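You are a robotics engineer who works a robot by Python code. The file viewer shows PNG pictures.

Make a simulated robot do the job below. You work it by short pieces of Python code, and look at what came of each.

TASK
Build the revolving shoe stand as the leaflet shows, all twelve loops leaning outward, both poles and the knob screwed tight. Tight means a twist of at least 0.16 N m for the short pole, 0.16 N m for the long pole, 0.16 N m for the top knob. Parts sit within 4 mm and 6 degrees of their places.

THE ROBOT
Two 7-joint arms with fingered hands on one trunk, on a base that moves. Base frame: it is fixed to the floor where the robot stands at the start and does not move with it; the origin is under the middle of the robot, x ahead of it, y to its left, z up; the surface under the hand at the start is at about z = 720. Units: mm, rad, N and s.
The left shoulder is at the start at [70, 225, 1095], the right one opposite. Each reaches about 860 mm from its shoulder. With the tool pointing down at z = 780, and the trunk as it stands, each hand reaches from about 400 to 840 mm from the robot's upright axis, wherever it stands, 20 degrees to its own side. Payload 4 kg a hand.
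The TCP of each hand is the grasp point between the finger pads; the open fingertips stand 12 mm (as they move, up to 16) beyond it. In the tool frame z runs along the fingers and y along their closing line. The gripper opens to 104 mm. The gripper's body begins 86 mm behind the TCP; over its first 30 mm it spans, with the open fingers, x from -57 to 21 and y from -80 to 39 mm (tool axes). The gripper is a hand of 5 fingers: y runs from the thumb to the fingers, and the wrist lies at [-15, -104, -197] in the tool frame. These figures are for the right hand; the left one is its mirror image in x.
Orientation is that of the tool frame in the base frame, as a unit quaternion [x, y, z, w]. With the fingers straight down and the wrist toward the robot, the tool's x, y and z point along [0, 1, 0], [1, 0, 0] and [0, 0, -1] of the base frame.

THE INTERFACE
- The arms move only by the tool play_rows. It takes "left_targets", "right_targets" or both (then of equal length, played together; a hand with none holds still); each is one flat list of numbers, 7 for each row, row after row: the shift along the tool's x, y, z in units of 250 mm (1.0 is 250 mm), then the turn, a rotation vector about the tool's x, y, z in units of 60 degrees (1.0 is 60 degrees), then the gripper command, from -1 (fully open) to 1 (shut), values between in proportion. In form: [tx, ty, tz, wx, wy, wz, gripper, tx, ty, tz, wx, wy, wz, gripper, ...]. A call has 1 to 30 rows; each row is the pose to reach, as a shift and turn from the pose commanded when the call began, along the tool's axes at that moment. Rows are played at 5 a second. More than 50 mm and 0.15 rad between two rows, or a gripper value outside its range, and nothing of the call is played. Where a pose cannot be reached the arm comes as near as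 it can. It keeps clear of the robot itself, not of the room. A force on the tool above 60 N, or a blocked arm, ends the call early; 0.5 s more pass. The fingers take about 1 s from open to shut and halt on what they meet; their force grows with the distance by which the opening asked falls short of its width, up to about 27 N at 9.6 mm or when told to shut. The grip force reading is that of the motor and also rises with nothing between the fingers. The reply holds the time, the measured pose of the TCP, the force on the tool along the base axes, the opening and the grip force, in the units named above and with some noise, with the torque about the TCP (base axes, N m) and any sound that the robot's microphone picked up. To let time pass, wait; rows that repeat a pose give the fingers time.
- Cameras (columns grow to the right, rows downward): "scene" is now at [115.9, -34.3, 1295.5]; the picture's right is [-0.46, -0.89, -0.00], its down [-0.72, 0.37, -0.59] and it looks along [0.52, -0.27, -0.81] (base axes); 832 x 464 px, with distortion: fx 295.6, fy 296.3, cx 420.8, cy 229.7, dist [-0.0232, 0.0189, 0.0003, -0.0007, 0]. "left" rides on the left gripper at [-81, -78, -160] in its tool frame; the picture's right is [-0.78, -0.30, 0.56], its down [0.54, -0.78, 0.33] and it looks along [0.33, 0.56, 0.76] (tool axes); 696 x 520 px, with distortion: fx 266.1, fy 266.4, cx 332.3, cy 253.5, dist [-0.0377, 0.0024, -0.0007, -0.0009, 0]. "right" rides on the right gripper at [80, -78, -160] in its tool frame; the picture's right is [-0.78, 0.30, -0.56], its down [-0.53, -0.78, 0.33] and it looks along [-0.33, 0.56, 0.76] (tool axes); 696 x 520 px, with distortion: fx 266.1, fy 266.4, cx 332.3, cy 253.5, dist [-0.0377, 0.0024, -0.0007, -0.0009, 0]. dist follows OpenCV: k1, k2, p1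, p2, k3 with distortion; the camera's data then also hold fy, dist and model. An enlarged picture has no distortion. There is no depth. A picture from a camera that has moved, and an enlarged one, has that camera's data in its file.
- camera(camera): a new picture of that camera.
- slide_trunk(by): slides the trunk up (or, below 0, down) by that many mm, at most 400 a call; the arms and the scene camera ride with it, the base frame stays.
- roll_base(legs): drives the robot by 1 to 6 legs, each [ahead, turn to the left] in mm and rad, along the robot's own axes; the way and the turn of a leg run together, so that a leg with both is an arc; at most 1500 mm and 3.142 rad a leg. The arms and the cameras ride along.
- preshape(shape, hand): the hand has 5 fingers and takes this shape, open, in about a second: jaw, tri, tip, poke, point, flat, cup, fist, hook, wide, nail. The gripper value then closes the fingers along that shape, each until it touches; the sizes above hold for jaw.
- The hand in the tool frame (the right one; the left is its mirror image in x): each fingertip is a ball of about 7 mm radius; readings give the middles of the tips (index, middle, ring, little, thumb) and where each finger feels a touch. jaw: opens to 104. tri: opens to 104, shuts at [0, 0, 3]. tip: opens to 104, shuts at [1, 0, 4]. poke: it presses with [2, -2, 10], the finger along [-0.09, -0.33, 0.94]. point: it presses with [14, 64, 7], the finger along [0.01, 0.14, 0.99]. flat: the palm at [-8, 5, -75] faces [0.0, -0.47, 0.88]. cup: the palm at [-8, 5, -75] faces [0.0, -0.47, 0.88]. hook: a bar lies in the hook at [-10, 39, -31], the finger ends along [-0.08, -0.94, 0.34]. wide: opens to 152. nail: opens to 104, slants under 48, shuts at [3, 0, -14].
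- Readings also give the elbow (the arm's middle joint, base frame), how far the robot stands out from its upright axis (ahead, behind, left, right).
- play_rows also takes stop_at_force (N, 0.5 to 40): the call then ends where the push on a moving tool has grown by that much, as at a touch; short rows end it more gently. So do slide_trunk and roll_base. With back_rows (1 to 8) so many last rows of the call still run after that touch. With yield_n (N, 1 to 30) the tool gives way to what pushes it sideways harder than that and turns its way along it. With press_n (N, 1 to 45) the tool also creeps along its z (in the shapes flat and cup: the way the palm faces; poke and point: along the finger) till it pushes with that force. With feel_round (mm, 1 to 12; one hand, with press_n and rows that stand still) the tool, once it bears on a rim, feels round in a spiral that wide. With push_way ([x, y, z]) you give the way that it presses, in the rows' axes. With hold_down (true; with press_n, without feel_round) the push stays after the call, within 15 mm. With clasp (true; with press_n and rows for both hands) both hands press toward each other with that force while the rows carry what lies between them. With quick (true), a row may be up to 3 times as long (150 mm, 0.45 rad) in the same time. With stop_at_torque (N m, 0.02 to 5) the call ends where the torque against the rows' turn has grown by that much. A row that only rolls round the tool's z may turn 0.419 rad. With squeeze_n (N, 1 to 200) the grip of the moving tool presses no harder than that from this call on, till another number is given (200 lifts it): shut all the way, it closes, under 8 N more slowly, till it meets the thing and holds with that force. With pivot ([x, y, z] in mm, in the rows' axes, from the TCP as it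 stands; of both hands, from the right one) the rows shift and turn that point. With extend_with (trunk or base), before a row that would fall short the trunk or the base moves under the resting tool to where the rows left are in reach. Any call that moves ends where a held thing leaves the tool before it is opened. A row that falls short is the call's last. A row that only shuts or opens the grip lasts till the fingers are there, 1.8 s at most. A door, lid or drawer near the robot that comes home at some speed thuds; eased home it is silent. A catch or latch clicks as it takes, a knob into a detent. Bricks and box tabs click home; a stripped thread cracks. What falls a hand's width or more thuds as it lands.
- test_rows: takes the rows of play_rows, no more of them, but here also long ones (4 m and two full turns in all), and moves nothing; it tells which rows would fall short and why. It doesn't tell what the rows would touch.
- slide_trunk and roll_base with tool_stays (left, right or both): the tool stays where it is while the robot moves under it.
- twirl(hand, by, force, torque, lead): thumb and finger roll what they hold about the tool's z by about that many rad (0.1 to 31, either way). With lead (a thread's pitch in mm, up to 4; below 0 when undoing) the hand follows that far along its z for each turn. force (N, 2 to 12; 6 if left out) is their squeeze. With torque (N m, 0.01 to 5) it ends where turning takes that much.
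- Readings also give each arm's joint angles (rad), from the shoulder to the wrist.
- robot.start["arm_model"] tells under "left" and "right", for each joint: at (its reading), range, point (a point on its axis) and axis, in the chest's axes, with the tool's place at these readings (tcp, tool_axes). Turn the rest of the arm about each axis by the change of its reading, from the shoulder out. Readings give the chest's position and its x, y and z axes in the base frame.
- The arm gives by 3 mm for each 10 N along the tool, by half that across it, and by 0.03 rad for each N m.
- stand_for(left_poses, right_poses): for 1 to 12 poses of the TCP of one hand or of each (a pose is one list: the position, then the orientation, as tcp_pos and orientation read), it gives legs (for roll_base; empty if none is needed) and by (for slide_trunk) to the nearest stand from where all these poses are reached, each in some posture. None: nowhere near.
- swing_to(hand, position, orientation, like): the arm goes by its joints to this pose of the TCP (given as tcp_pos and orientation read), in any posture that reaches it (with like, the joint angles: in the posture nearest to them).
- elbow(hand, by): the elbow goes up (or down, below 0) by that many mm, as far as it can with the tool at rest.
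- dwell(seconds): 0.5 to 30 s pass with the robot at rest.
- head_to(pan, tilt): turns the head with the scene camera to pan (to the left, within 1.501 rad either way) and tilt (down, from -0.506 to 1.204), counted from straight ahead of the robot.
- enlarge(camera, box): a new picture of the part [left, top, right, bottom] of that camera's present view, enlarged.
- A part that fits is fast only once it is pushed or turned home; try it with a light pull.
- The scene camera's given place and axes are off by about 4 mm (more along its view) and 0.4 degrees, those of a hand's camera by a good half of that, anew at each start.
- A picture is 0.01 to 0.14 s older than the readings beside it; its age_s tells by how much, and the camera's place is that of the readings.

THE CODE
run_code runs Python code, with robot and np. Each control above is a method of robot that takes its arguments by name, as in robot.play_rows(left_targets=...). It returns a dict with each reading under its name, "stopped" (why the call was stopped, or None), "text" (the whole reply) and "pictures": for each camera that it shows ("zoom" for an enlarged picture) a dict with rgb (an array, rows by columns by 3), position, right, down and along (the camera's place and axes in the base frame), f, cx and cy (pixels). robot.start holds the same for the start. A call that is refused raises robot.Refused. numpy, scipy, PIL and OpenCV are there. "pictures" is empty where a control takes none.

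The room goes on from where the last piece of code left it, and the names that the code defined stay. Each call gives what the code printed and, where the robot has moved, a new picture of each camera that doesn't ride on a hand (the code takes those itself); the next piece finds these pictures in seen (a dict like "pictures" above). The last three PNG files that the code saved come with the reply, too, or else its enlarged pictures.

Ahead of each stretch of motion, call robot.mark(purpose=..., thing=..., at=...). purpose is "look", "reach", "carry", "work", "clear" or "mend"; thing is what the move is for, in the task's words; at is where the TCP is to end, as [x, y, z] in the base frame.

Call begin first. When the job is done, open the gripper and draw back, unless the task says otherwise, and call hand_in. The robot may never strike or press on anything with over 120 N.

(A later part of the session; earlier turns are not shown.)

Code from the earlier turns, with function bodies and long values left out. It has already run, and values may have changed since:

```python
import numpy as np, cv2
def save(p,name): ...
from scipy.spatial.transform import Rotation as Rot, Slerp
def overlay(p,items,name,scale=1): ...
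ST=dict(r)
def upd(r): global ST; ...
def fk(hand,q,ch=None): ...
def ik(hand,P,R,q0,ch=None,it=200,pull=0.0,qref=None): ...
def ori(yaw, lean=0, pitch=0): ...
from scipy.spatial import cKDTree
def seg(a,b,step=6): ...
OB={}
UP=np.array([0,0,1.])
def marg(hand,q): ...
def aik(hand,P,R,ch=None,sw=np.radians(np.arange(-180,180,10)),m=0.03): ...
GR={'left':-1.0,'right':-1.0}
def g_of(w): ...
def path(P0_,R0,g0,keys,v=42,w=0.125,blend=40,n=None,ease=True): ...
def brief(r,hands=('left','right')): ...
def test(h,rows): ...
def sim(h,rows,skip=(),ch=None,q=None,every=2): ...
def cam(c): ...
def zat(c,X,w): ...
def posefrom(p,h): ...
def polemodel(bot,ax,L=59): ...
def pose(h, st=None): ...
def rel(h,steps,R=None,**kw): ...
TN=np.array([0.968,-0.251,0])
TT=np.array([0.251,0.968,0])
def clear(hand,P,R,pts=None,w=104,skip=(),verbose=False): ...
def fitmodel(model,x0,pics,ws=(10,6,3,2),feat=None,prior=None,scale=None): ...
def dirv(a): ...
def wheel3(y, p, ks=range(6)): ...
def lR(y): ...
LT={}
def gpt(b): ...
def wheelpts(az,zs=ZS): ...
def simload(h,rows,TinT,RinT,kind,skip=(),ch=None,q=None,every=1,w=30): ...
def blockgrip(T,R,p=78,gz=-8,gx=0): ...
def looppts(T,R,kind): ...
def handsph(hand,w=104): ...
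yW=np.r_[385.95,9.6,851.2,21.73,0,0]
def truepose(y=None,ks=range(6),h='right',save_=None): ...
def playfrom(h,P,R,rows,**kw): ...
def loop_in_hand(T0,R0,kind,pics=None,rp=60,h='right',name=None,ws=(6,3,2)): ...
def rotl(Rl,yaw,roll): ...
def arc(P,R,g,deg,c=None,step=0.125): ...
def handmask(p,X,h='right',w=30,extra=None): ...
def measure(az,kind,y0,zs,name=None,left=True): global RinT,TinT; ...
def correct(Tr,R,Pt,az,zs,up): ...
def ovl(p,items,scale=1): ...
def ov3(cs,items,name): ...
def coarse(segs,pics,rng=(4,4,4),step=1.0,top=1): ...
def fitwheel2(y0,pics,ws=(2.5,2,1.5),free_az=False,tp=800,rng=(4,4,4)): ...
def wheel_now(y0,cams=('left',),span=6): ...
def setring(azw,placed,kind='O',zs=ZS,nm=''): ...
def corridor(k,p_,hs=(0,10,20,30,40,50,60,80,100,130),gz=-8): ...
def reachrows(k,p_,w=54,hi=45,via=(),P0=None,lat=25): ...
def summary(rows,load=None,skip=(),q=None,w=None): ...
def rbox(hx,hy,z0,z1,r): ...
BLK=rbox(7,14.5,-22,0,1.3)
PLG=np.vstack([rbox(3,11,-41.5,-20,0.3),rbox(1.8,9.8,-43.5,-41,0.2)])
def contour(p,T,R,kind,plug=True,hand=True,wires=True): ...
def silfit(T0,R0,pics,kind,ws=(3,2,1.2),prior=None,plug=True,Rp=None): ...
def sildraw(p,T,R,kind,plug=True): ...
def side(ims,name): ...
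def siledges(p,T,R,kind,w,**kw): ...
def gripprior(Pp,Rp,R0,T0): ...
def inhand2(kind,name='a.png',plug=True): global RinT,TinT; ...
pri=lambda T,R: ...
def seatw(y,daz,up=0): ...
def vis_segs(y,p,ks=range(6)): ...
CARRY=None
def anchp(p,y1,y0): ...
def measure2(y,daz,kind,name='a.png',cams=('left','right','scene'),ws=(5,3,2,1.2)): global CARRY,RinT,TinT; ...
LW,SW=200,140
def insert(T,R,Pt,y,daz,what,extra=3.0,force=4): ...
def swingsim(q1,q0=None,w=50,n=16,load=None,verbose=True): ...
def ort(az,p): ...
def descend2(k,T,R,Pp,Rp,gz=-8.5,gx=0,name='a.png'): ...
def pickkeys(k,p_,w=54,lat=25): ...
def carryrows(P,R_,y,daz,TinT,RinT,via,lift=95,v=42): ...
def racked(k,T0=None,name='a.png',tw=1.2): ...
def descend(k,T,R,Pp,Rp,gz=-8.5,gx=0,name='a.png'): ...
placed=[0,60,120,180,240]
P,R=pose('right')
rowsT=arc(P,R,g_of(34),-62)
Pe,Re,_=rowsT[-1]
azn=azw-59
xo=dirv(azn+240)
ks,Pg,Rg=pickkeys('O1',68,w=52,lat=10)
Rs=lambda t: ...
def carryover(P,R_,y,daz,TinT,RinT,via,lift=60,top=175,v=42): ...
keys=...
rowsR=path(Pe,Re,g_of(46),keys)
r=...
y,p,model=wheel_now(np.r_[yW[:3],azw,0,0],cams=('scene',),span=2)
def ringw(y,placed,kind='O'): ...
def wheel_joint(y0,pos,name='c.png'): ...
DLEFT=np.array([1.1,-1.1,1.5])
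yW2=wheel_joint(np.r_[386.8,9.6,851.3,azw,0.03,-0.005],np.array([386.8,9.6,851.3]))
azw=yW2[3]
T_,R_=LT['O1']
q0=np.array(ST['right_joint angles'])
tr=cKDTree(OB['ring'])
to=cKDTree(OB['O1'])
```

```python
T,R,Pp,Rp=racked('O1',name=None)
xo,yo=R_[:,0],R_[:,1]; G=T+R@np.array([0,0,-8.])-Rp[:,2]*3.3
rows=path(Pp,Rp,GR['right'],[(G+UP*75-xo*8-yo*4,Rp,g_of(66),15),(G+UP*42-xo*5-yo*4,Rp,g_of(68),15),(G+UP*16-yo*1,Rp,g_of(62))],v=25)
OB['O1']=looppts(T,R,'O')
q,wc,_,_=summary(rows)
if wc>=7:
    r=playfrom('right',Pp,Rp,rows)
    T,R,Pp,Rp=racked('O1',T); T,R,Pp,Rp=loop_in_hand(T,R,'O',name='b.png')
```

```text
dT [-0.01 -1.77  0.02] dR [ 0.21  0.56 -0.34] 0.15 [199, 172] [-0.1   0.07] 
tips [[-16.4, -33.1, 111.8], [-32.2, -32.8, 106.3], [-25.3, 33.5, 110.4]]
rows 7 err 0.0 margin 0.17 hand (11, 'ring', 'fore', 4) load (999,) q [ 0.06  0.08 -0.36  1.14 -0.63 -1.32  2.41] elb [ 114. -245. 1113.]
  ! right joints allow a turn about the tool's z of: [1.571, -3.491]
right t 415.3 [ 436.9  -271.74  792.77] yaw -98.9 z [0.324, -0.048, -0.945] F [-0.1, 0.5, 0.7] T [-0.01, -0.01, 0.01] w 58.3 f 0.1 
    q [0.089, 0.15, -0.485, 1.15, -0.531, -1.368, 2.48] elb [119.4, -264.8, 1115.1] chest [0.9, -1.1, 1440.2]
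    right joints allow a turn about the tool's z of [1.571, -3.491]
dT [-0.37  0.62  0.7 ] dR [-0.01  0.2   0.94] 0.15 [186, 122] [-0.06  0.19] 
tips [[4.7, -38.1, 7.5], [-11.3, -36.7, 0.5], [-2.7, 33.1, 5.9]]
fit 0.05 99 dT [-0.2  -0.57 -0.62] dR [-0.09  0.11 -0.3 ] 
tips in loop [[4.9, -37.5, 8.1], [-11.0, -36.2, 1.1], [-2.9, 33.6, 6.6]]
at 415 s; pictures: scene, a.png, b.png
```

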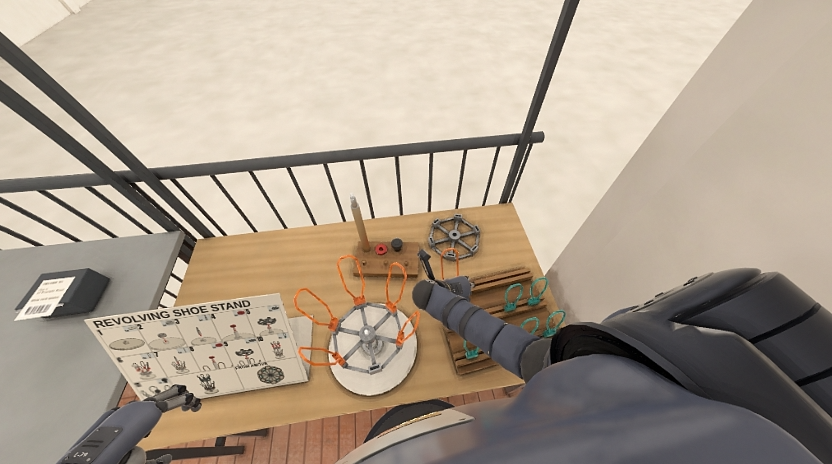

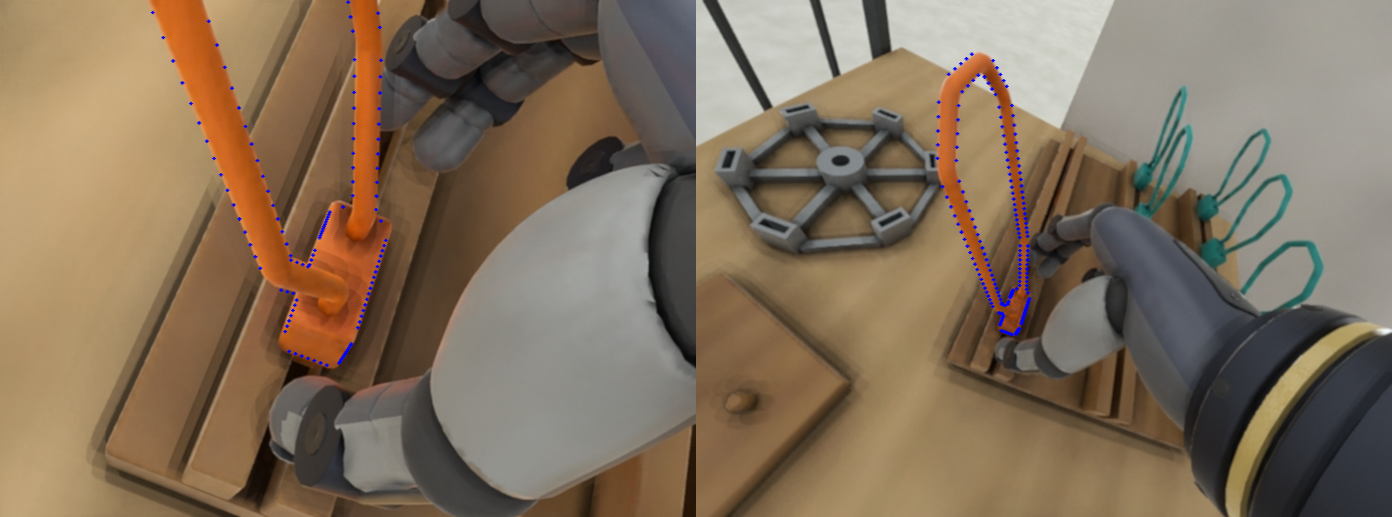

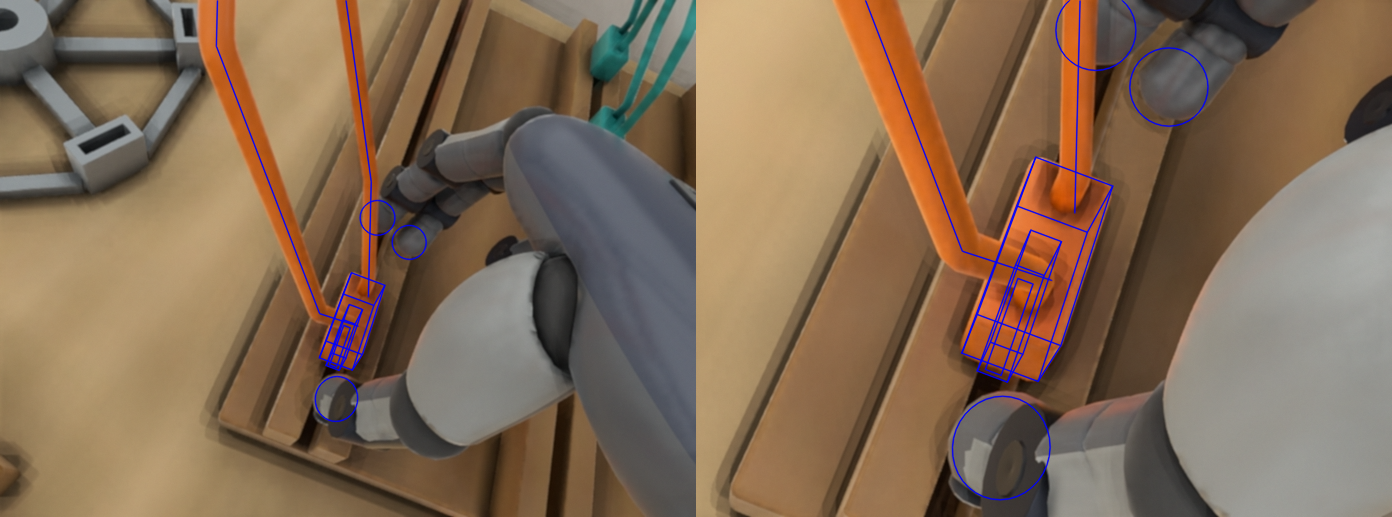

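```python
d=R@np.array([3.0,1.6,-13.0])
r=rel('right',[(d*0.55,g_of(50)),(d,g_of(40))],stop_at_force=4)
if not r['stopped']:
    P2,R2=posefrom(cam('right'),'right'); T,R,Pp,Rp=loop_in_hand(P2+(T-Pp-d),R,'O')
    tp=((np.array(ST['right_fingertips'])@Rp.T+Pp)[[0,1,4]]-T)@R; e=np.array([-tp[:,0].mean(),0,-7.5-tp[:,2].mean()]); print(e)
    d=R@e if np.abs(e).max()>0.9 else np.zeros(3)
    r=rel('right',([(d,g_of(36))] if d.any() else [])+[(d,1)],squeeze_n=10); print(ST['right_fingertips'])
    P2,R2=posefrom(cam('right'),'right'); T,R,Pp,Rp=loop_in_hand(P2+(T-Pp-d),R,'O',name='a.png'); TinT,RinT=Rp.T@(T-Pp),Rp.T@R
    OB.pop('O1',None); P,R_=pose('right')
    rowsB,Pi,Ri=carryover(P,R_,yW2,300,TinT,RinT,[((452,-290,960),0.03,60),((430,-215,1075),0.3,60),((360,-70,1095),0.7,50)],lift=35,top=185)
    simload('right',rowsB,TinT,RinT,'O',skip=['railF'],every=2,w=28); test('right',rowsB)
```

```text
! right joints allow a turn about the tool's z of: [1.745, -3.316]
right t 416.3 [ 441.02 -270.99  779.25] yaw -99.0 z [0.324, -0.049, -0.945] F [-0.6, -0.1, 0.7] T [0.01, 0.04, 0.02] w 41.5 f 4.1 
    q [0.127, 0.138, -0.508, 1.054, -0.525, -1.326, 2.52] elb [131.7, -261.3, 1117.9] chest [1.0, -1.2, 1440.4]
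    right joints allow a turn about the tool's z of [1.745, -3.316]
fit 0.07 94 dT [-1.82 -0.12  0.7 ] dR [-0.2  -0.11 -0.21] 
tips in loop [[9.1, -28.2, -6.1], [-6.3, -27.0, -11.9], [2.7, 28.1, -6.6]]
[-1.83  0.    0.73]
  ! right joints allow a turn about the tool's z of: [1.745, -3.316]
right t 417.8 [ 438.35 -270.45  780.02] yaw -99.0 z [0.321, -0.05, -0.946] F [-0.1, 0.4, -0.8] T [-0.02, 0.01, -0.01] w 26.8 f 9.9 
    q [0.119, 0.14, -0.508, 1.066, -0.527, -1.332, 2.519] elb [129.4, -262.0, 1115.3] chest [1.0, -1.2, 1440.3]
    right_touch [[7.9, 16.0, 4.0], [-7.3, 16.1, 4.0], None, None, [0.2, -14.9, 3.1]]
    right joints allow a turn about the tool's z of [1.745, -3.316]
[[8.0, 20.1, 4.0], [-8.7, 19.0, 3.6], [-25.6, -7.3, -59.6], [-34.3, -7.8, -66.0], [0.0, -21.6, 2.3]]
fit 0.06 92 dT [ 0.19 -0.83  0.89] dR [ 0.33 -0.61  0.5 ] 
tips in loop [[7.0, -18.8, -5.6], [-8.6, -17.5, -11.6], [-0.5, 23.0, -7.0]]
0 [ 438. -270.  794.] e0 [ 0.1   0.15 -0.5   1.14 -0.52 -1.38  2.49] [ 124. -266. 1116.] (14, 'ring', 'fore') ((72, 'railM'), 755)
2 [ 443. -277.  861.] e0 [ 0.04  0.23 -0.48  1.46 -0.48 -1.54  2.34] [ 105. -291. 1118.] (31, 'ring', 'fore') ((100, 'railM'), 823)
4 [ 449. -285.  938.] e0 [ 0.02  0.31 -0.45  1.74 -0.42 -1.7   2.17] [ 100. -318. 1124.] (78, 'ring', 'wrist') ((142, 'T5'), 899)
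6 [ 447. -273.  986.] e0 [-0.    0.4  -0.47  1.95 -0.37 -1.72  2.01] [  93. -345. 1133.] (91, 'ring', 'thumb') ((126, 'ring'), 948)
8 [ 441. -251. 1020.] e0 [-0.03  0.5  -0.51  2.11 -0.29 -1.67  1.86] [  85. -374. 1146.] (96, 'ring', 'thumb') ((111, 'ring'), 981)
10 [ 434. -229. 1054.] e0 [-0.03  0.6  -0.52  2.25 -0.17 -1.61  1.72] [  86. -402. 1162.] (86, 'ring', 'thumb') ((91, 'ring'), 1015)
12 [ 425. -204. 1075.] e0 [-0.02  0.69 -0.53  2.34 -0.04 -1.51  1.59] [  88. -427. 1179.] (82, 'ring', 'thumb') ((76, 'ring'), 1036)
14 [ 411. -176. 1080.] e0 [-0.01  0.77 -0.56  2.38  0.08 -1.36  1.46] [  90. -447. 1196.] (73, 'ring', 'finger') ((59, 'ring'), 1042)
16 [ 397. -147. 1084.] e0 [ 0.03  0.84 -0.61  2.39  0.22 -1.22  1.31] [ 100. -462. 1211.] (61, 'ring', 'finger') ((43, 'ring'), 1046)
18 [ 383. -118. 1088.] e0 [ 0.11  0.88 -0.68  2.38  0.39 -1.11  1.12] [ 117. -470. 1223.] (60, 'ring', 'finger') ((49, 'ring'), 1050)
20 [ 369.  -90. 1092.] e0 [ 0.23  0.88 -0.77  2.35  0.58 -1.03  0.9 ] [ 140. -471. 1229.] (61, 'ring', 'thumb') ((47, 'ring'), 1054)
22 [ 353.  -62. 1094.] e0 [ 0.35  0.86 -0.87  2.3   0.79 -1.    0.66] [ 166. -464. 1232.] (66, 'ring', 'thumb') ((54, 'ring'), 1056)
24 [ 332.  -37. 1094.] e0 [ 0.46  0.81 -0.96  2.25  0.98 -1.01  0.41] [ 192. -450. 1230.] (70, 'ring', 'thumb') ((61, 'ring'), 1055)
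26 [ 311.  -11. 1093.] e0 [ 0.55  0.72 -1.05  2.18  1.14 -1.06  0.18] [ 220. -427. 1224.] (83, 'ring', 'thumb') ((77, 'ring'), 1054)
28 [ 294.   10. 1080.] e0 [ 0.61  0.62 -1.12  2.08  1.26 -1.12 -0.02] [ 242. -399. 1216.] (91, 'ring', 'thumb') ((89, 'ring'), 1042)
30 [ 294.   16. 1017.] e0 [ 0.57  0.56 -1.19  1.89  1.29 -1.06 -0.27] [ 237. -382. 1200.] (59, 'ring', 'thumb') ((76, 'ring'), 979)
32 [300.  15. 942.] e0 [ 0.52  0.48 -1.23  1.64  1.34 -0.99 -0.52] [ 229. -360. 1182.] (27, 'ring', 'thumb') ((47, 'stud'), 903)
34 [300.  15. 906.] e0 [ 0.49  0.44 -1.24  1.52  1.37 -0.95 -0.62] [ 224. -348. 1173.] (17, 'ring', 'thumb') ((12, 'stud'), 868)
right hand would fall short: row 16 (row 16: the arm would meet the robot's body; short by 48.0 mm and 4.66 rad; another posture of the arm reaches the last pose; with extend_with the robot looks for a place from which the rows are in reach)
right fingertips at the last pose, as now bent (base frame): [[293.0, 39.0, 905.0], [309.0, 36.0, 898.0], [347.0, 5.0, 950.0], [358.0, 3.0, 952.0], [297.0, -4.0, 903.0]]
at 418 s; pictures: scene, a.png
```

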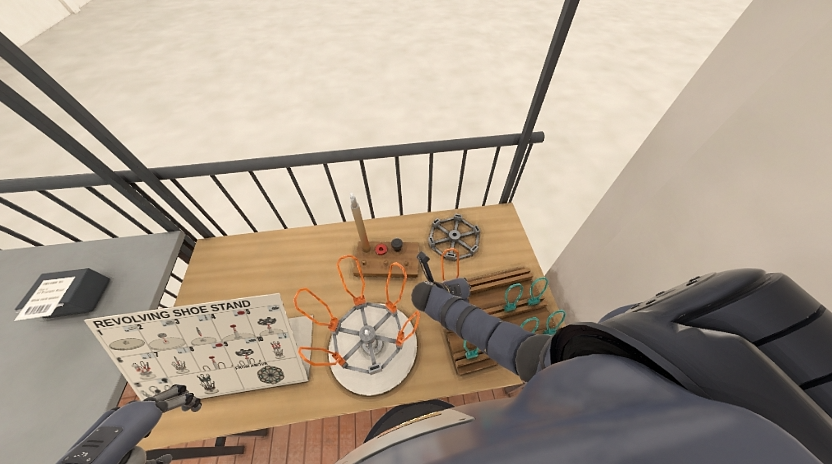

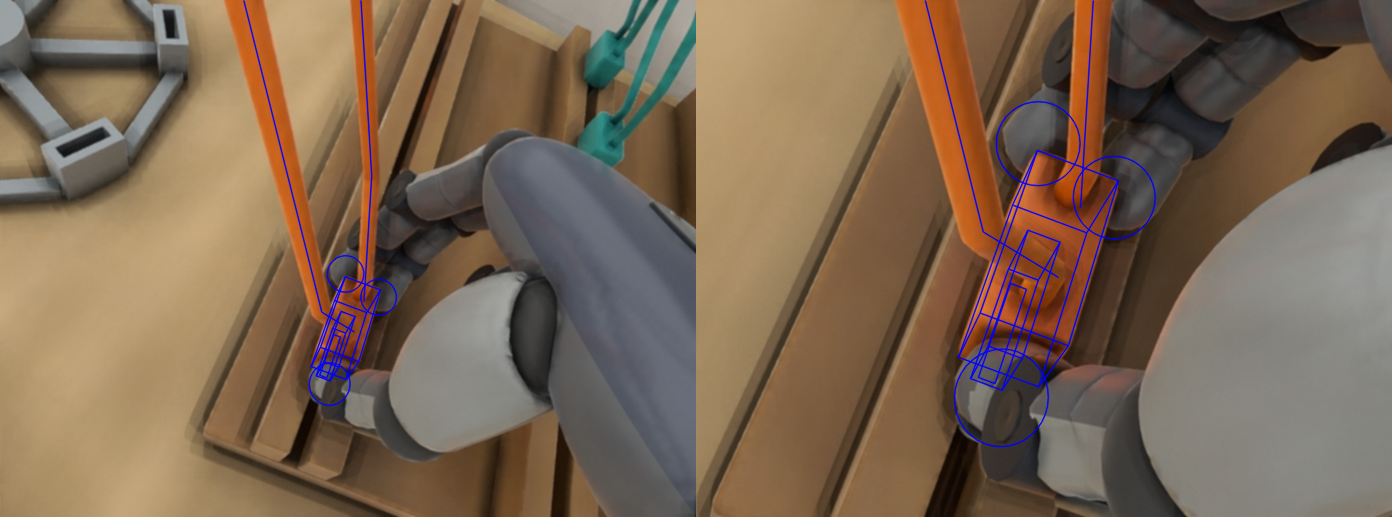

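```python
def torows(P,R,rows):
    out=[]; prev=np.zeros(3)
    for p,r,g in rows:
        rv=Rot.from_matrix(R.T@r).as_rotvec(); n=np.linalg.norm(rv)
        if n>1e-6:
            alt=rv*(1-2*np.pi/n)
            if np.linalg.norm(alt-prev)<np.linalg.norm(rv-prev): rv=alt
        prev=rv; out+=list(R.T@(p-P)/250)+list(rv/(np.pi/3))+[float(np.clip(g,-1,1))]
    return [float(x) for x in out]
rt=test('right',rowsB)
if rt['text'].startswith('every row'):
    robot.mark(purpose='carry',thing='orange loop 6',at=[float(x) for x in Pi-UP*34])
    rowsB=rowsB[:-1]+[(Pi+UP*4,Ri,1)]
    r=playfrom('right',P,R_,rowsB); print(ST['right_fingertips'])
    if not r['stopped']:
        print(clear('right',*pose('right'),fk('right',ST['right_joint angles'])[2],28))
        T,R,Pt,Rp=measure2(yW2,300,'O')
```

```text
every row is in reach
right fingertips at the last pose, as now bent (base frame): [[293.0, 39.0, 905.0], [309.0, 36.0, 898.0], [347.0, 5.0, 950.0], [358.0, 3.0, 952.0], [297.0, -4.0, 903.0]]
  ! right joints allow a turn about the tool's z of: [2.269, -2.443]
right t 425.7 [301.57  16.87 908.33] yaw 84.5 z [-0.401, 0.046, -0.915] F [-0.5, 1.1, -0.7] T [0.0, -0.01, 0.01] w 26.9 f 10.0 
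    q [0.478, 0.442, -1.222, 1.52, 1.354, -0.962, -0.625] elb [221.8, -346.9, 1174.1] chest [0.7, 1.0, 1440.3]
    right_touch [[7.9, 16.1, 3.5], [-6.1, 15.5, 4.5], None, None, [1.6, -15.2, 3.5]]
    right joints allow a turn about the tool's z of [2.269, -2.443]
[[8.0, 20.1, 4.0], [-9.0, 20.0, 2.8], [-24.9, -4.1, -66.2], [-37.1, -5.4, -71.5], [0.6, -19.8, 3.3]]
[(19, 'ring', 'thumb'), (40, 'stud', 'finger'), (154, 'disc', 'finger')]
left [ 1.28 -1.01  1.25  0.02] [0.01 0.  ] 0.23 0.97 | right [   25367.95   349966.67 -1350432.         -0.  ] [ 0. -0.] 0.12 0.66 | scene [-1.34 -0.38  6.48 -0.  ] [-0. -0.] 0.2 1.0 | 
loop dT [ 0.88 -0.44  0.41] dR [ 0.27 -0.08  0.01] 0.11 [0, 0, 104, 171, 0] [ 0.   -0.    0.04 -0.16  0.  ]
TIP (radial,tangential,up) [  36927.55  342619.7  1352063.17] rot [0.14 0.21 0.03]
at 426 s; pictures: scene, a.png, b.png
```

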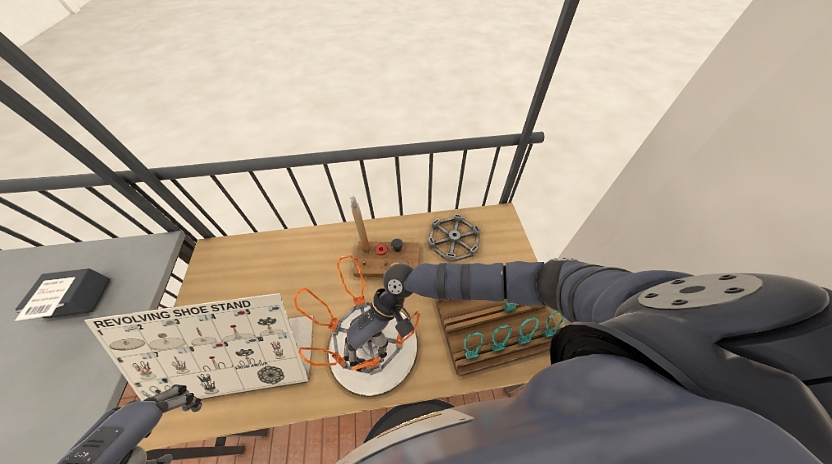

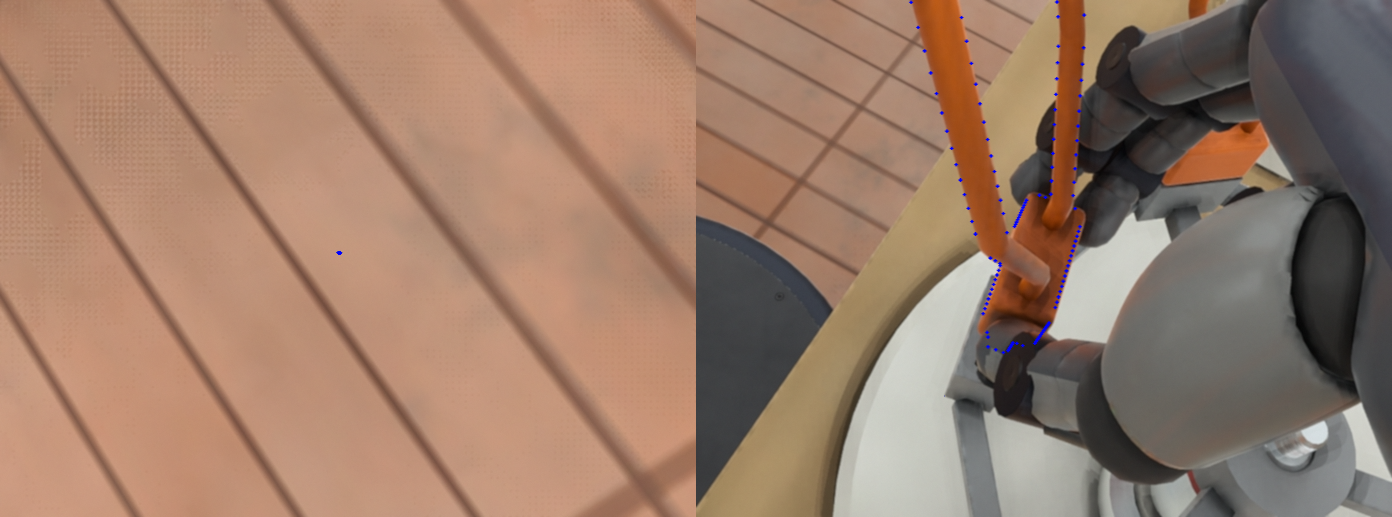

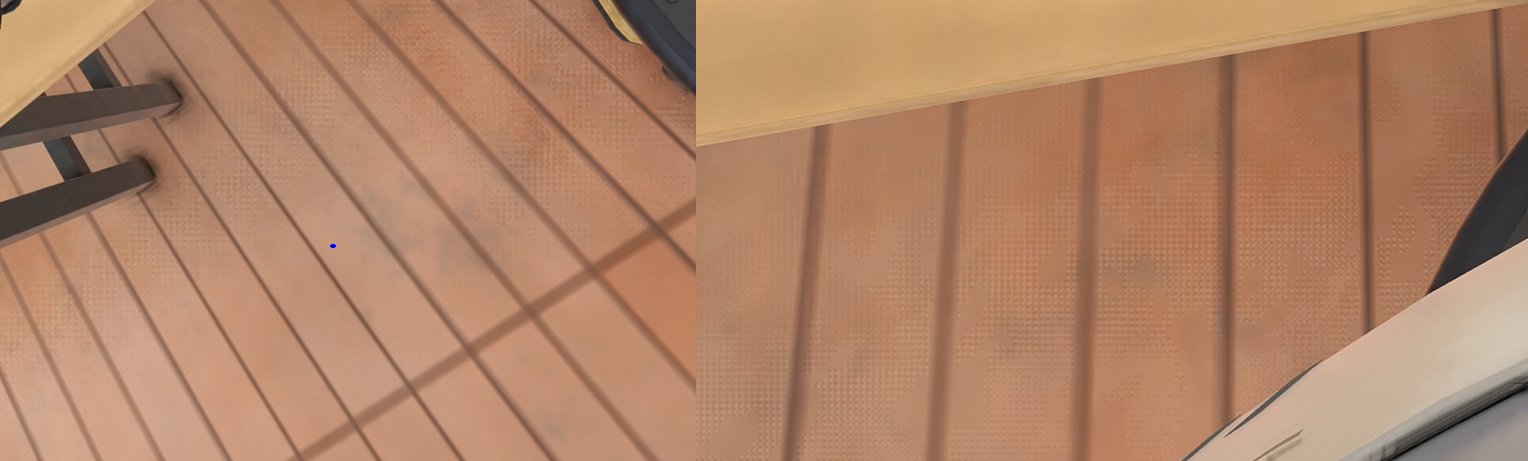

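```python
def fitwheel2(y0,pics,ws=(2.5,2,1.5),free_az=False,tp=800,rng=(4,4,4),pw=0.3,d0=(0,0,0)):
    V={id(p):vis_segs(y0,p) for p in pics}
    model=lambda y,p:[X[i] for X,i in zip(wheel3(y,p),V[id(p)]) if i is not None]
    d=coarse([model(y0+np.r_[d0,0,0,0],p) for p in pics],pics,rng)+d0
    y,res,fr=fitmodel(model,y0+np.r_[d,0,0,0],pics,ws=ws,scale=[1,1,1,1,.01,.01],prior=lambda v:np.r_[(v[4]-y0[4])*tp,(v[5]-y0[5])*tp,(v[3]-y0[3])*(0.2 if free_az else 8),np.repeat((v[:3]-y0[:3]-d0)*pw/2,4)])
    return y,res,fr,model
def measure2(y,daz,kind,name='a.png',cams=('left','right','scene'),ws=(5,3,2,1.2)):
    global TinT,RinT,CARRY
    Pp,Rp=posefrom(cam('right'),'right'); T0,R0=Pp+Rp@TinT,Rp@RinT; S,Rs_=seatw(y,daz)
    CARRY=np.vstack([BLK,PLG])[::7]@R0.T+T0
    Y={'right':y+np.r_[0.8,-0.8,1.3,0,0,0]}
    for c in cams:
        ps=[zat('left',y[:3],LW)] if c=='left' else [zat('scene',y[:3],SW)] if c=='scene' else [cam('right'),zat('right',seatw(y,daz+25)[0]*0.8+y[:3]*0.2-UP*20,280)]
        try:
            y1,res,fr,model=fitwheel2(y,ps,rng={'right':(4,4,4),'left':(2,2,2),'scene':(0,0,0)}[c],pw={'right':0.3,'left':1,'scene':3}[c],d0=DLEFT if c=='left' else (0,0,0))
        except Exception as e: print(c,'anchor failed',e); y1,res,fr=y+np.r_[DLEFT*(c=='left'),0,0,0],9,0
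        Y[c]=y1; print(c,(y1-y)[:4].round(2),np.degrees((y1-y)[4:]).round(2),round(res,2),round(fr,2),end=' | ')
    CARRY=None
    dy=(Y['right']-y)[:3]; T0=T0-dy; Pt=Pp-dy; H=90 if kind=='O' else 55
    pics=[]
    if 'left' in cams: pics+=[anchp(zat('left',T0+R0@gpt(H*0.5)+(Y['left']-y)[:3],LW),Y['left'],y),anchp(zat('left',T0-UP*18+(Y['left']-y)[:3],LW*0.45),Y['left'],y)]
    if 'right' in cams: pics+=[anchp(zat('right',T0+dy,220),Y['right'],y),anchp(cam('right'),Y['right'],y)]
    if 'scene' in cams: pics+=[anchp(zat('scene',T0+R0@gpt(H*0.6),SW*0.7),Y['scene'],y)]
    T,R,res,n,off=silfit(T0,R0,pics,kind,ws=ws,prior=lambda T,R:np.r_[(T-T0)*0.3,Rot.from_matrix(R@R0.T).as_rotvec()*8])
    print('\nloop dT',(R0.T@(T-T0)).round(2),'dR',np.degrees(R0.T@Rot.from_matrix(R@R0.T).as_rotvec()).round(2),round(res,2),n,off.round(2))
    if 'right' in cams: TinT,RinT=Rp.T@(T-Pt),Rp.T@R
    else: Pt=T-Rp@TinT
    print('TIP (radial,tangential,up)',(Rs_.T@(T+R@np.array([0,0,-43.5])-(S-Rs_[:,2]*22))).round(2),'rot',np.degrees(Rs_.T@Rot.from_matrix(R@Rs_.T).as_rotvec()).round(2))
    if name:
        k=int(round(daz/60))%6; it=wheel3(y,pics[0],ks=[k])[:8]; ims=[]
        for p in (pics[1],pics[2]) if 'left' in cams else pics[:2]:
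            q=dict(p); q['rgb']=sildraw(p,T,R,kind); ims.append(ovl(q,it))
        side(ims,name); side([sildraw(pics[0],T,R,kind),sildraw(pics[-1],T,R,kind)],'b.png')
    return T,R,Pt,Rp
print(TinT)
T,R,Pt,Rp=measure2(yW2,300,'O',cams=('left','scene'))
```

```text
[ 4.37  1.81 -3.94]
left [ 1.23 -0.9   1.36  0.01] [0.01 0.01] 0.21 0.97 | scene [ 0.11 -0.01  0.04  0.  ] [ 0. -0.] 0.23 0.97 | 
loop dT [-0.82  1.73 -0.15] dR [ 1.    0.32 -0.39] 0.14 [127, 67, 98] [ 0.03  0.07 -0.01]
TIP (radial,tangential,up) [-0.45  0.54 13.62] rot [ 1.14  0.53 -0.36]
at 426 s; pictures: a.png, b.png
```

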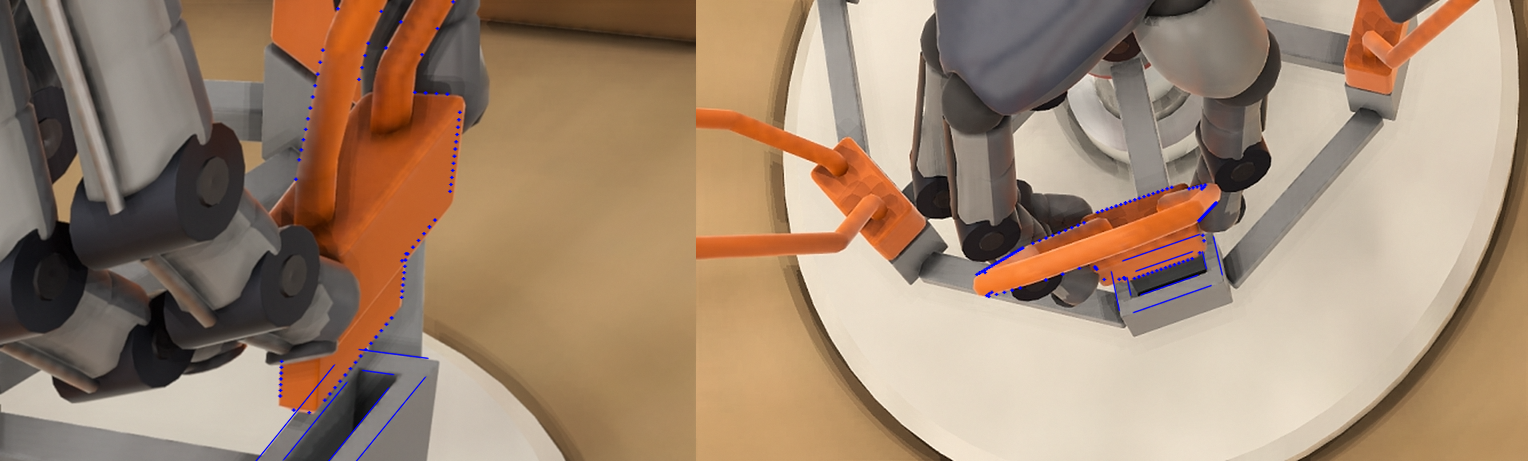

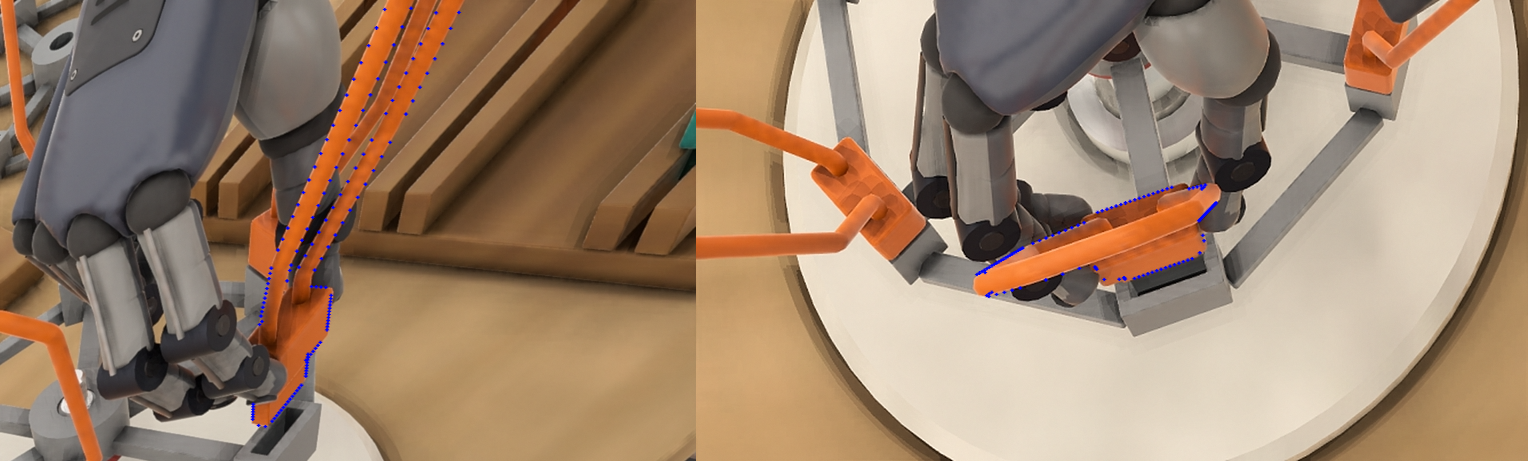

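```python
S,Rs_=seatw(yW2,300); Rm=Rs_@R.T; Pe=S+Rm@(Pt-T)-UP*3; q,e,er,pts=ik('right',Pe,Rm@Rp,ST['right_joint angles'])
Sp=handsph('right',30); X=Sp[:,:3]@(Rm@Rp).T+Pe; tr=cKDTree(OB['ring']); d=tr.query(X)[0]-Sp[:,3]-2.5
fa=seg(pts[3],pts[5],10); print({n:round(d[Sp[:,4]==i].min()) for i,n in enumerate(['wrist','body','thumb','finger','cam'])},(tr.query(fa)[0]-np.linspace(52,38,len(fa))-2.5).min().round())
r=insert(T,R,Pt,yW2,300,'orange loop 6 into its socket',extra=3.5,force=3)
zl=zat('left',S-UP*18,70); save(zl,'a.png'); save(zat('scene',yW2[:3]+UP*60,200),'b.png')
```

```text
{'wrist': 12, 'body': 32, 'thumb': 4, 'finger': 29, 'cam': 16} 13.0
  ! right joints allow a turn about the tool's z of: [2.443, -1.571]
right t 428.1 [298.93  16.7  871.22] yaw 84.5 z [-0.407, 0.062, -0.911] F [0.1, -0.4, -1.2] T [0.0, -0.05, 0.0] w 26.9 f 9.6 
    q [0.452, 0.4, -1.234, 1.381, 1.419, -0.911, -0.764] elb [217.0, -333.2, 1166.2] chest [-0.2, -0.3, 1439.7]
    right_touch [[7.8, 16.2, 3.3], [-5.7, 15.6, 4.4], None, None, [0.1, -15.2, 3.5]]
    right joints allow a turn about the tool's z of [2.443, -1.571]
at 428 s; pictures: scene, a.png, b.png
```

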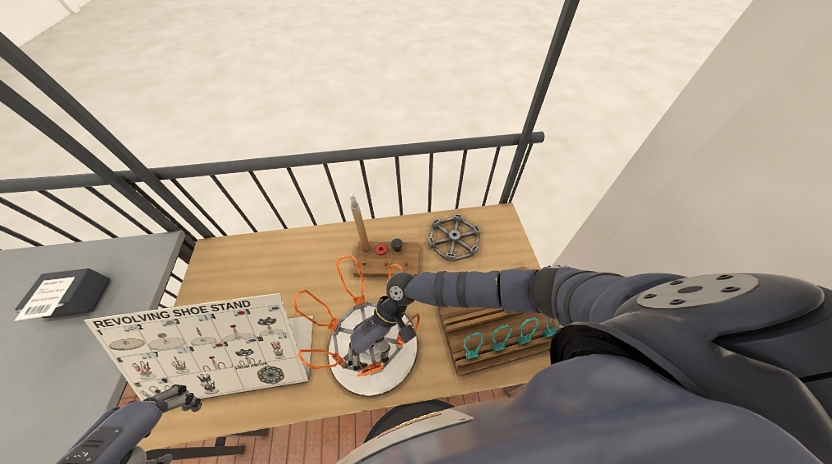

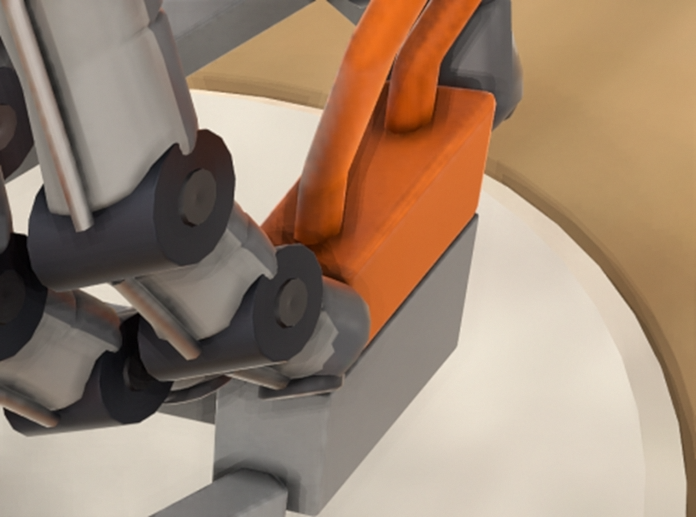

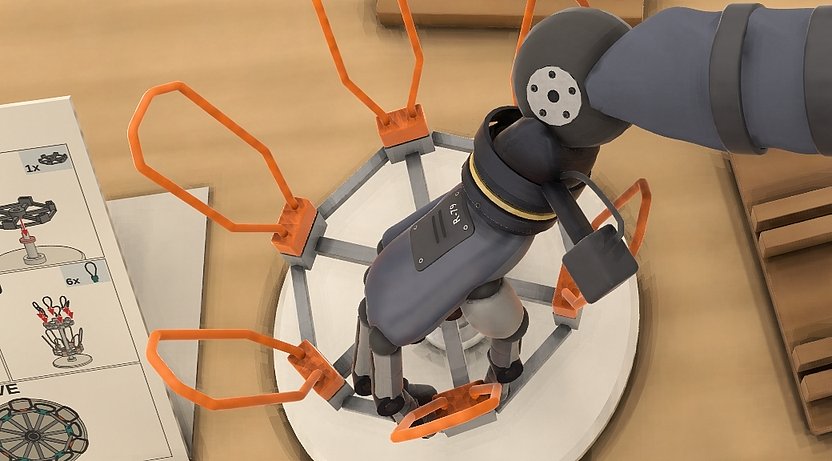

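```python
print(OB['longpole'][[0,-1]],TN,TT)
placed=[0,60,120,180,240,300]; FULL=[0,1,2,3,4,5]
yL=np.r_[386.2,9.6,851.3,azw,0,0]; OB['ring']=ringw(yL,placed); OB['stud']=wheelpts(azw)
P,R=pose('right'); xo=dirv(azw+300)
Pk=np.array([710,-71,1011.5]); Rk=ori(20)
sl=Slerp([0,1],Rot.from_matrix([R,Rk])); Rs=lambda t:sl(t).as_matrix()
keys=[(P+UP*16-xo*4,R,g_of(42),8),(P+UP*55-xo*20,R,g_of(42),25),(P+UP*185-xo*45,R,g_of(46),50),(np.array([520,-30,1095.]),Rs(0.6),g_of(50),60),(Pk+np.array([-10,0,75]),Rk,g_of(50))]
rowsR=path(P,R,g_of(36),keys); q=sim('right',rowsR,every=1); test('right',rowsR+[(Pk,Rk,0)])
```

```text
[[ 710.  -71.  743.]
 [ 710.  -71. 1032.]] [ 0.97 -0.25  0.  ] [0.25 0.97 0.  ]
0 [302.  16. 885.] e0 [ 0.47  0.41 -1.23  1.42  1.41 -0.93 -0.73] [ 219. -338. 1167.] [(4, 'ring', 'finger'), (21, 'stud', 'finger')]
1 [313.  16. 911.] e0 [ 0.5   0.44 -1.22  1.49  1.41 -0.96 -0.67] [ 228. -346. 1174.] [(8, 'ring', 'finger'), (47, 'stud', 'finger')]
2 [324.  15. 951.] e0 [ 0.55  0.47 -1.2   1.59  1.42 -1.02 -0.58] [ 239. -356. 1187.] [(29, 'ring', 'finger'), (86, 'stud', 'finger')]
3 [332.  14. 992.] e0 [ 0.61  0.5  -1.18  1.68  1.43 -1.07 -0.49] [ 250. -364. 1199.] [(50, 'ring', 'finger'), (118, 'stud', 'finger')]
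4 [ 341.   13. 1031.] e0 [ 0.66  0.52 -1.15  1.75  1.44 -1.12 -0.4 ] [ 262. -370. 1211.] [(71, 'ring', 'finger'), (150, 'stud', 'finger')]
5 [ 360.    9. 1055.] e0 [ 0.7   0.54 -1.13  1.79  1.43 -1.14 -0.32] [ 270. -375. 1222.] [(85, 'ring', 'thumb'), (171, 'stud', 'finger')]
6 [ 388.    2. 1066.] e0 [ 0.73  0.55 -1.1   1.79  1.38 -1.13 -0.22] [ 275. -380. 1230.] [(92, 'ring', 'finger'), (180, 'stud', 'finger')]
7 [ 419.   -5. 1073.] e0 [ 0.76  0.56 -1.09  1.78  1.31 -1.11 -0.12] [ 279. -383. 1237.] [(80, 'ring', 'finger'), (174, 'leaflet', 'finger')]
8 [ 449.  -13. 1079.] e0 [ 0.79  0.56 -1.07  1.77  1.23 -1.1  -0.02] [ 285. -384. 1243.] [(60, 'ring', 'finger'), (174, 'leaflet', 'finger')]
9 [ 480.  -20. 1086.] e0 [ 0.81  0.56 -1.06  1.75  1.14 -1.1   0.09] [ 291. -382. 1248.] [(48, 'ring', 'finger'), (177, 'leaflet', 'finger')]
10 [ 513.  -28. 1091.] e0 [ 0.84  0.54 -1.05  1.7   1.06 -1.1   0.18] [ 299. -377. 1253.] [(54, 'ring', 'finger'), (152, 'longpole', 'finger')]
11 [ 549.  -37. 1093.] e0 [ 0.87  0.51 -1.05  1.63  0.98 -1.1   0.24] [ 308. -368. 1257.] [(71, 'ring', 'finger'), (127, 'longpole', 'finger')]
12 [ 589.  -46. 1092.] e0 [ 0.91  0.47 -1.04  1.52  0.91 -1.09  0.29] [ 318. -355. 1262.] [(84, 'ring', 'thumb'), (90, 'longpole', 'finger')]
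13 [ 630.  -55. 1090.] e0 [ 0.95  0.41 -1.04  1.39  0.84 -1.07  0.32] [ 330. -338. 1267.] [(55, 'longpole', 'finger'), (108, 'ring', 'thumb')]
14 [ 665.  -63. 1088.] e0 [ 0.98  0.36 -1.04  1.26  0.78 -1.04  0.35] [ 341. -321. 1273.] [(34, 'longpole', 'finger'), (134, 'ring', 'thumb')]
15 [ 688.  -68. 1087.] e0 [ 1.01  0.32 -1.04  1.16  0.75 -1.02  0.37] [ 349. -307. 1279.] [(32, 'longpole', 'finger'), (153, 'ring', 'thumb')]
16 [ 700.  -71. 1086.] e0 [ 1.02  0.29 -1.04  1.1   0.73 -1.    0.38] [ 353. -299. 1282.] [(36, 'longpole', 'finger'), (163, 'ring', 'thumb')]
every row is in reach
right fingertips at the last pose, as now bent (base frame): [[728.0, -55.0, 1006.0], [733.0, -71.0, 1007.0], [716.0, -94.0, 1076.0], [719.0, -106.0, 1081.0], [692.0, -76.0, 1007.0]]
at 428 s; pictures: scene
```

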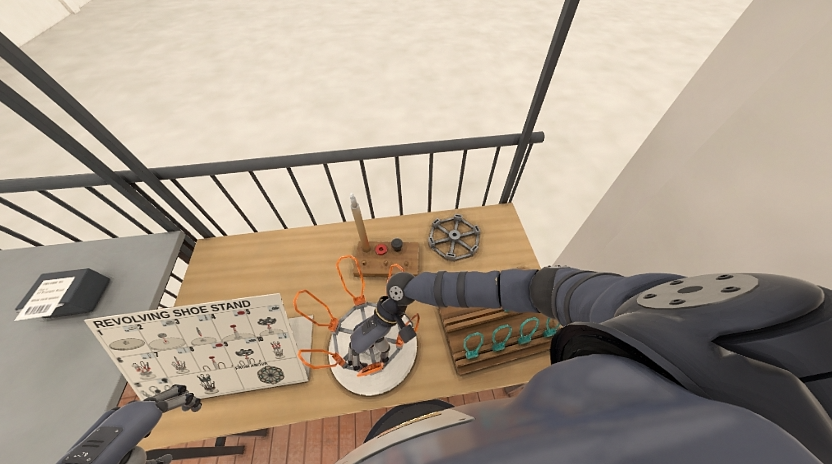

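```python
keys=[(P+UP*15-xo*8,R,g_of(42),8),(P+UP*50-xo*24,R,g_of(44),25),(P+UP*185-xo*45,R,g_of(46),50),(np.array([520,-30,1095.]),Rs(0.6),g_of(50),60),(Pk+np.array([-4,0,62]),Rk,g_of(50))]
rowsR=path(P,R,g_of(38),keys)
q=np.array(ST['right_joint angles']); ok=True
for p_,r_,g in rowsR[:4]:
    q,e,er,pts=ik('right',p_,r_,q); Sp=handsph('right',52*(1-g)); d=cKDTree(OB['ring']).query(Sp[:,:3]@r_.T+p_)[0]-Sp[:,3]-2.5; ok&=d.min()>4
    print({n:round(d[Sp[:,4]==i].min()) for i,n in enumerate(['wrist','body','thumb','finger','cam'])})
if ok:
    robot.mark(purpose='clear',thing='orange loop 6',at=[float(x) for x in keys[2][0]])
    r=rel('right',[((0,0,0),g_of(38))])
    robot.mark(purpose='reach',thing='long pole',at=[float(x) for x in Pk])
    r=playfrom('right',P,R,rowsR)
    r=upd(robot.preshape(shape='tip',hand='right')); brief(r,['right']); GR['right']=g_of(r['right_width']); print(ST['right_fingertips'])
    it=polemodel(np.array([710,-71,743.]),UP,238)
    ov3([zat('right',[710,-71,1000],200),zat('scene',[710,-71,900],150)],it,'a.png')
    save(zat('left',yL[:3]+UP*50,260),'b.png'); save(zat('scene',yL[:3]+UP*50,190),'c.png')
```

```text
{'wrist': 17, 'body': 44, 'thumb': 4, 'finger': 6, 'cam': 24}
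{'wrist': 25, 'body': 49, 'thumb': 17, 'finger': 12, 'cam': 43}
{'wrist': 44, 'body': 55, 'thumb': 35, 'finger': 31, 'cam': 79}
{'wrist': 69, 'body': 72, 'thumb': 53, 'finger': 49, 'cam': 118}
at 428 s; pictures: none, as the robot has not moved
```

```python
robot.mark(purpose='clear',thing='orange loop 6',at=[float(x) for x in keys[2][0]])
r=rel('right',[((0,0,0),g_of(38))])
robot.mark(purpose='reach',thing='long pole',at=[float(x) for x in Pk])
r=playfrom('right',P,R,rowsR)
r=upd(robot.preshape(shape='tip',hand='right')); brief(r,['right']); GR['right']=g_of(r['right_width']); print(ST['right_fingertips'])
it=polemodel(np.array([710,-71,743.]),UP,238)
ov3([zat('right',[710,-71,1000],200),zat('scene',[710,-71,900],150)],it,'a.png')
save(zat('left',yL[:3]+UP*50,260),'b.png'); save(zat('scene',yL[:3]+UP*50,190),'c.png')
```

```text
! right joints allow a turn about the tool's z of: [2.443, -1.571]
right t 429.4 [299.12  16.93 871.32] yaw 84.5 z [-0.407, 0.062, -0.911] F [-0.9, 0.0, -0.2] T [0.0, -0.06, -0.02] w 38.0 f 0.0 
    q [0.454, 0.398, -1.234, 1.379, 1.421, -0.911, -0.766] elb [217.0, -333.2, 1166.2] chest [-0.4, -0.3, 1439.7]
    right_mean force [0.02, -0.1, -0.14]
    right joints allow a turn about the tool's z of [2.443, -1.571]
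  ! right joints allow a turn about the tool's z of: [1.222, -0.873]
right t 433.5 [ 708.72  -70.42 1070.87] yaw 20.2 z [-0.007, 0.0, -1.0] F [0.2, -1.2, 0.7] T [-0.02, 0.04, 0.03] w 49.0 f 0.2 
    q [1.025, 0.257, -1.04, 1.011, 0.74, -0.958, 0.333] elb [356.1, -290.7, 1282.0] chest [-0.3, 0.1, 1438.5]
    right joints allow a turn about the tool's z of [1.222, -0.873]
right t 434.4 [ 708.64  -69.63 1071.18] yaw 20.2 z [-0.005, -0.0, -1.0] F [0.3, 0.3, 0.5] T [0.02, 0.01, 0.01] w 90.8 f 0.0 
    q [1.025, 0.257, -1.042, 1.014, 0.738, -0.958, 0.335] elb [353.9, -289.0, 1280.7] chest [-0.4, 0.0, 1438.5]
[[1.3, 58.1, 1.5], [-9.0, -3.8, -42.9], [-25.7, -7.3, -55.9], [-37.1, -7.7, -62.0], [-0.9, -59.4, 0.8]]
at 438 s; pictures: scene, a.png, b.png, c.png
```

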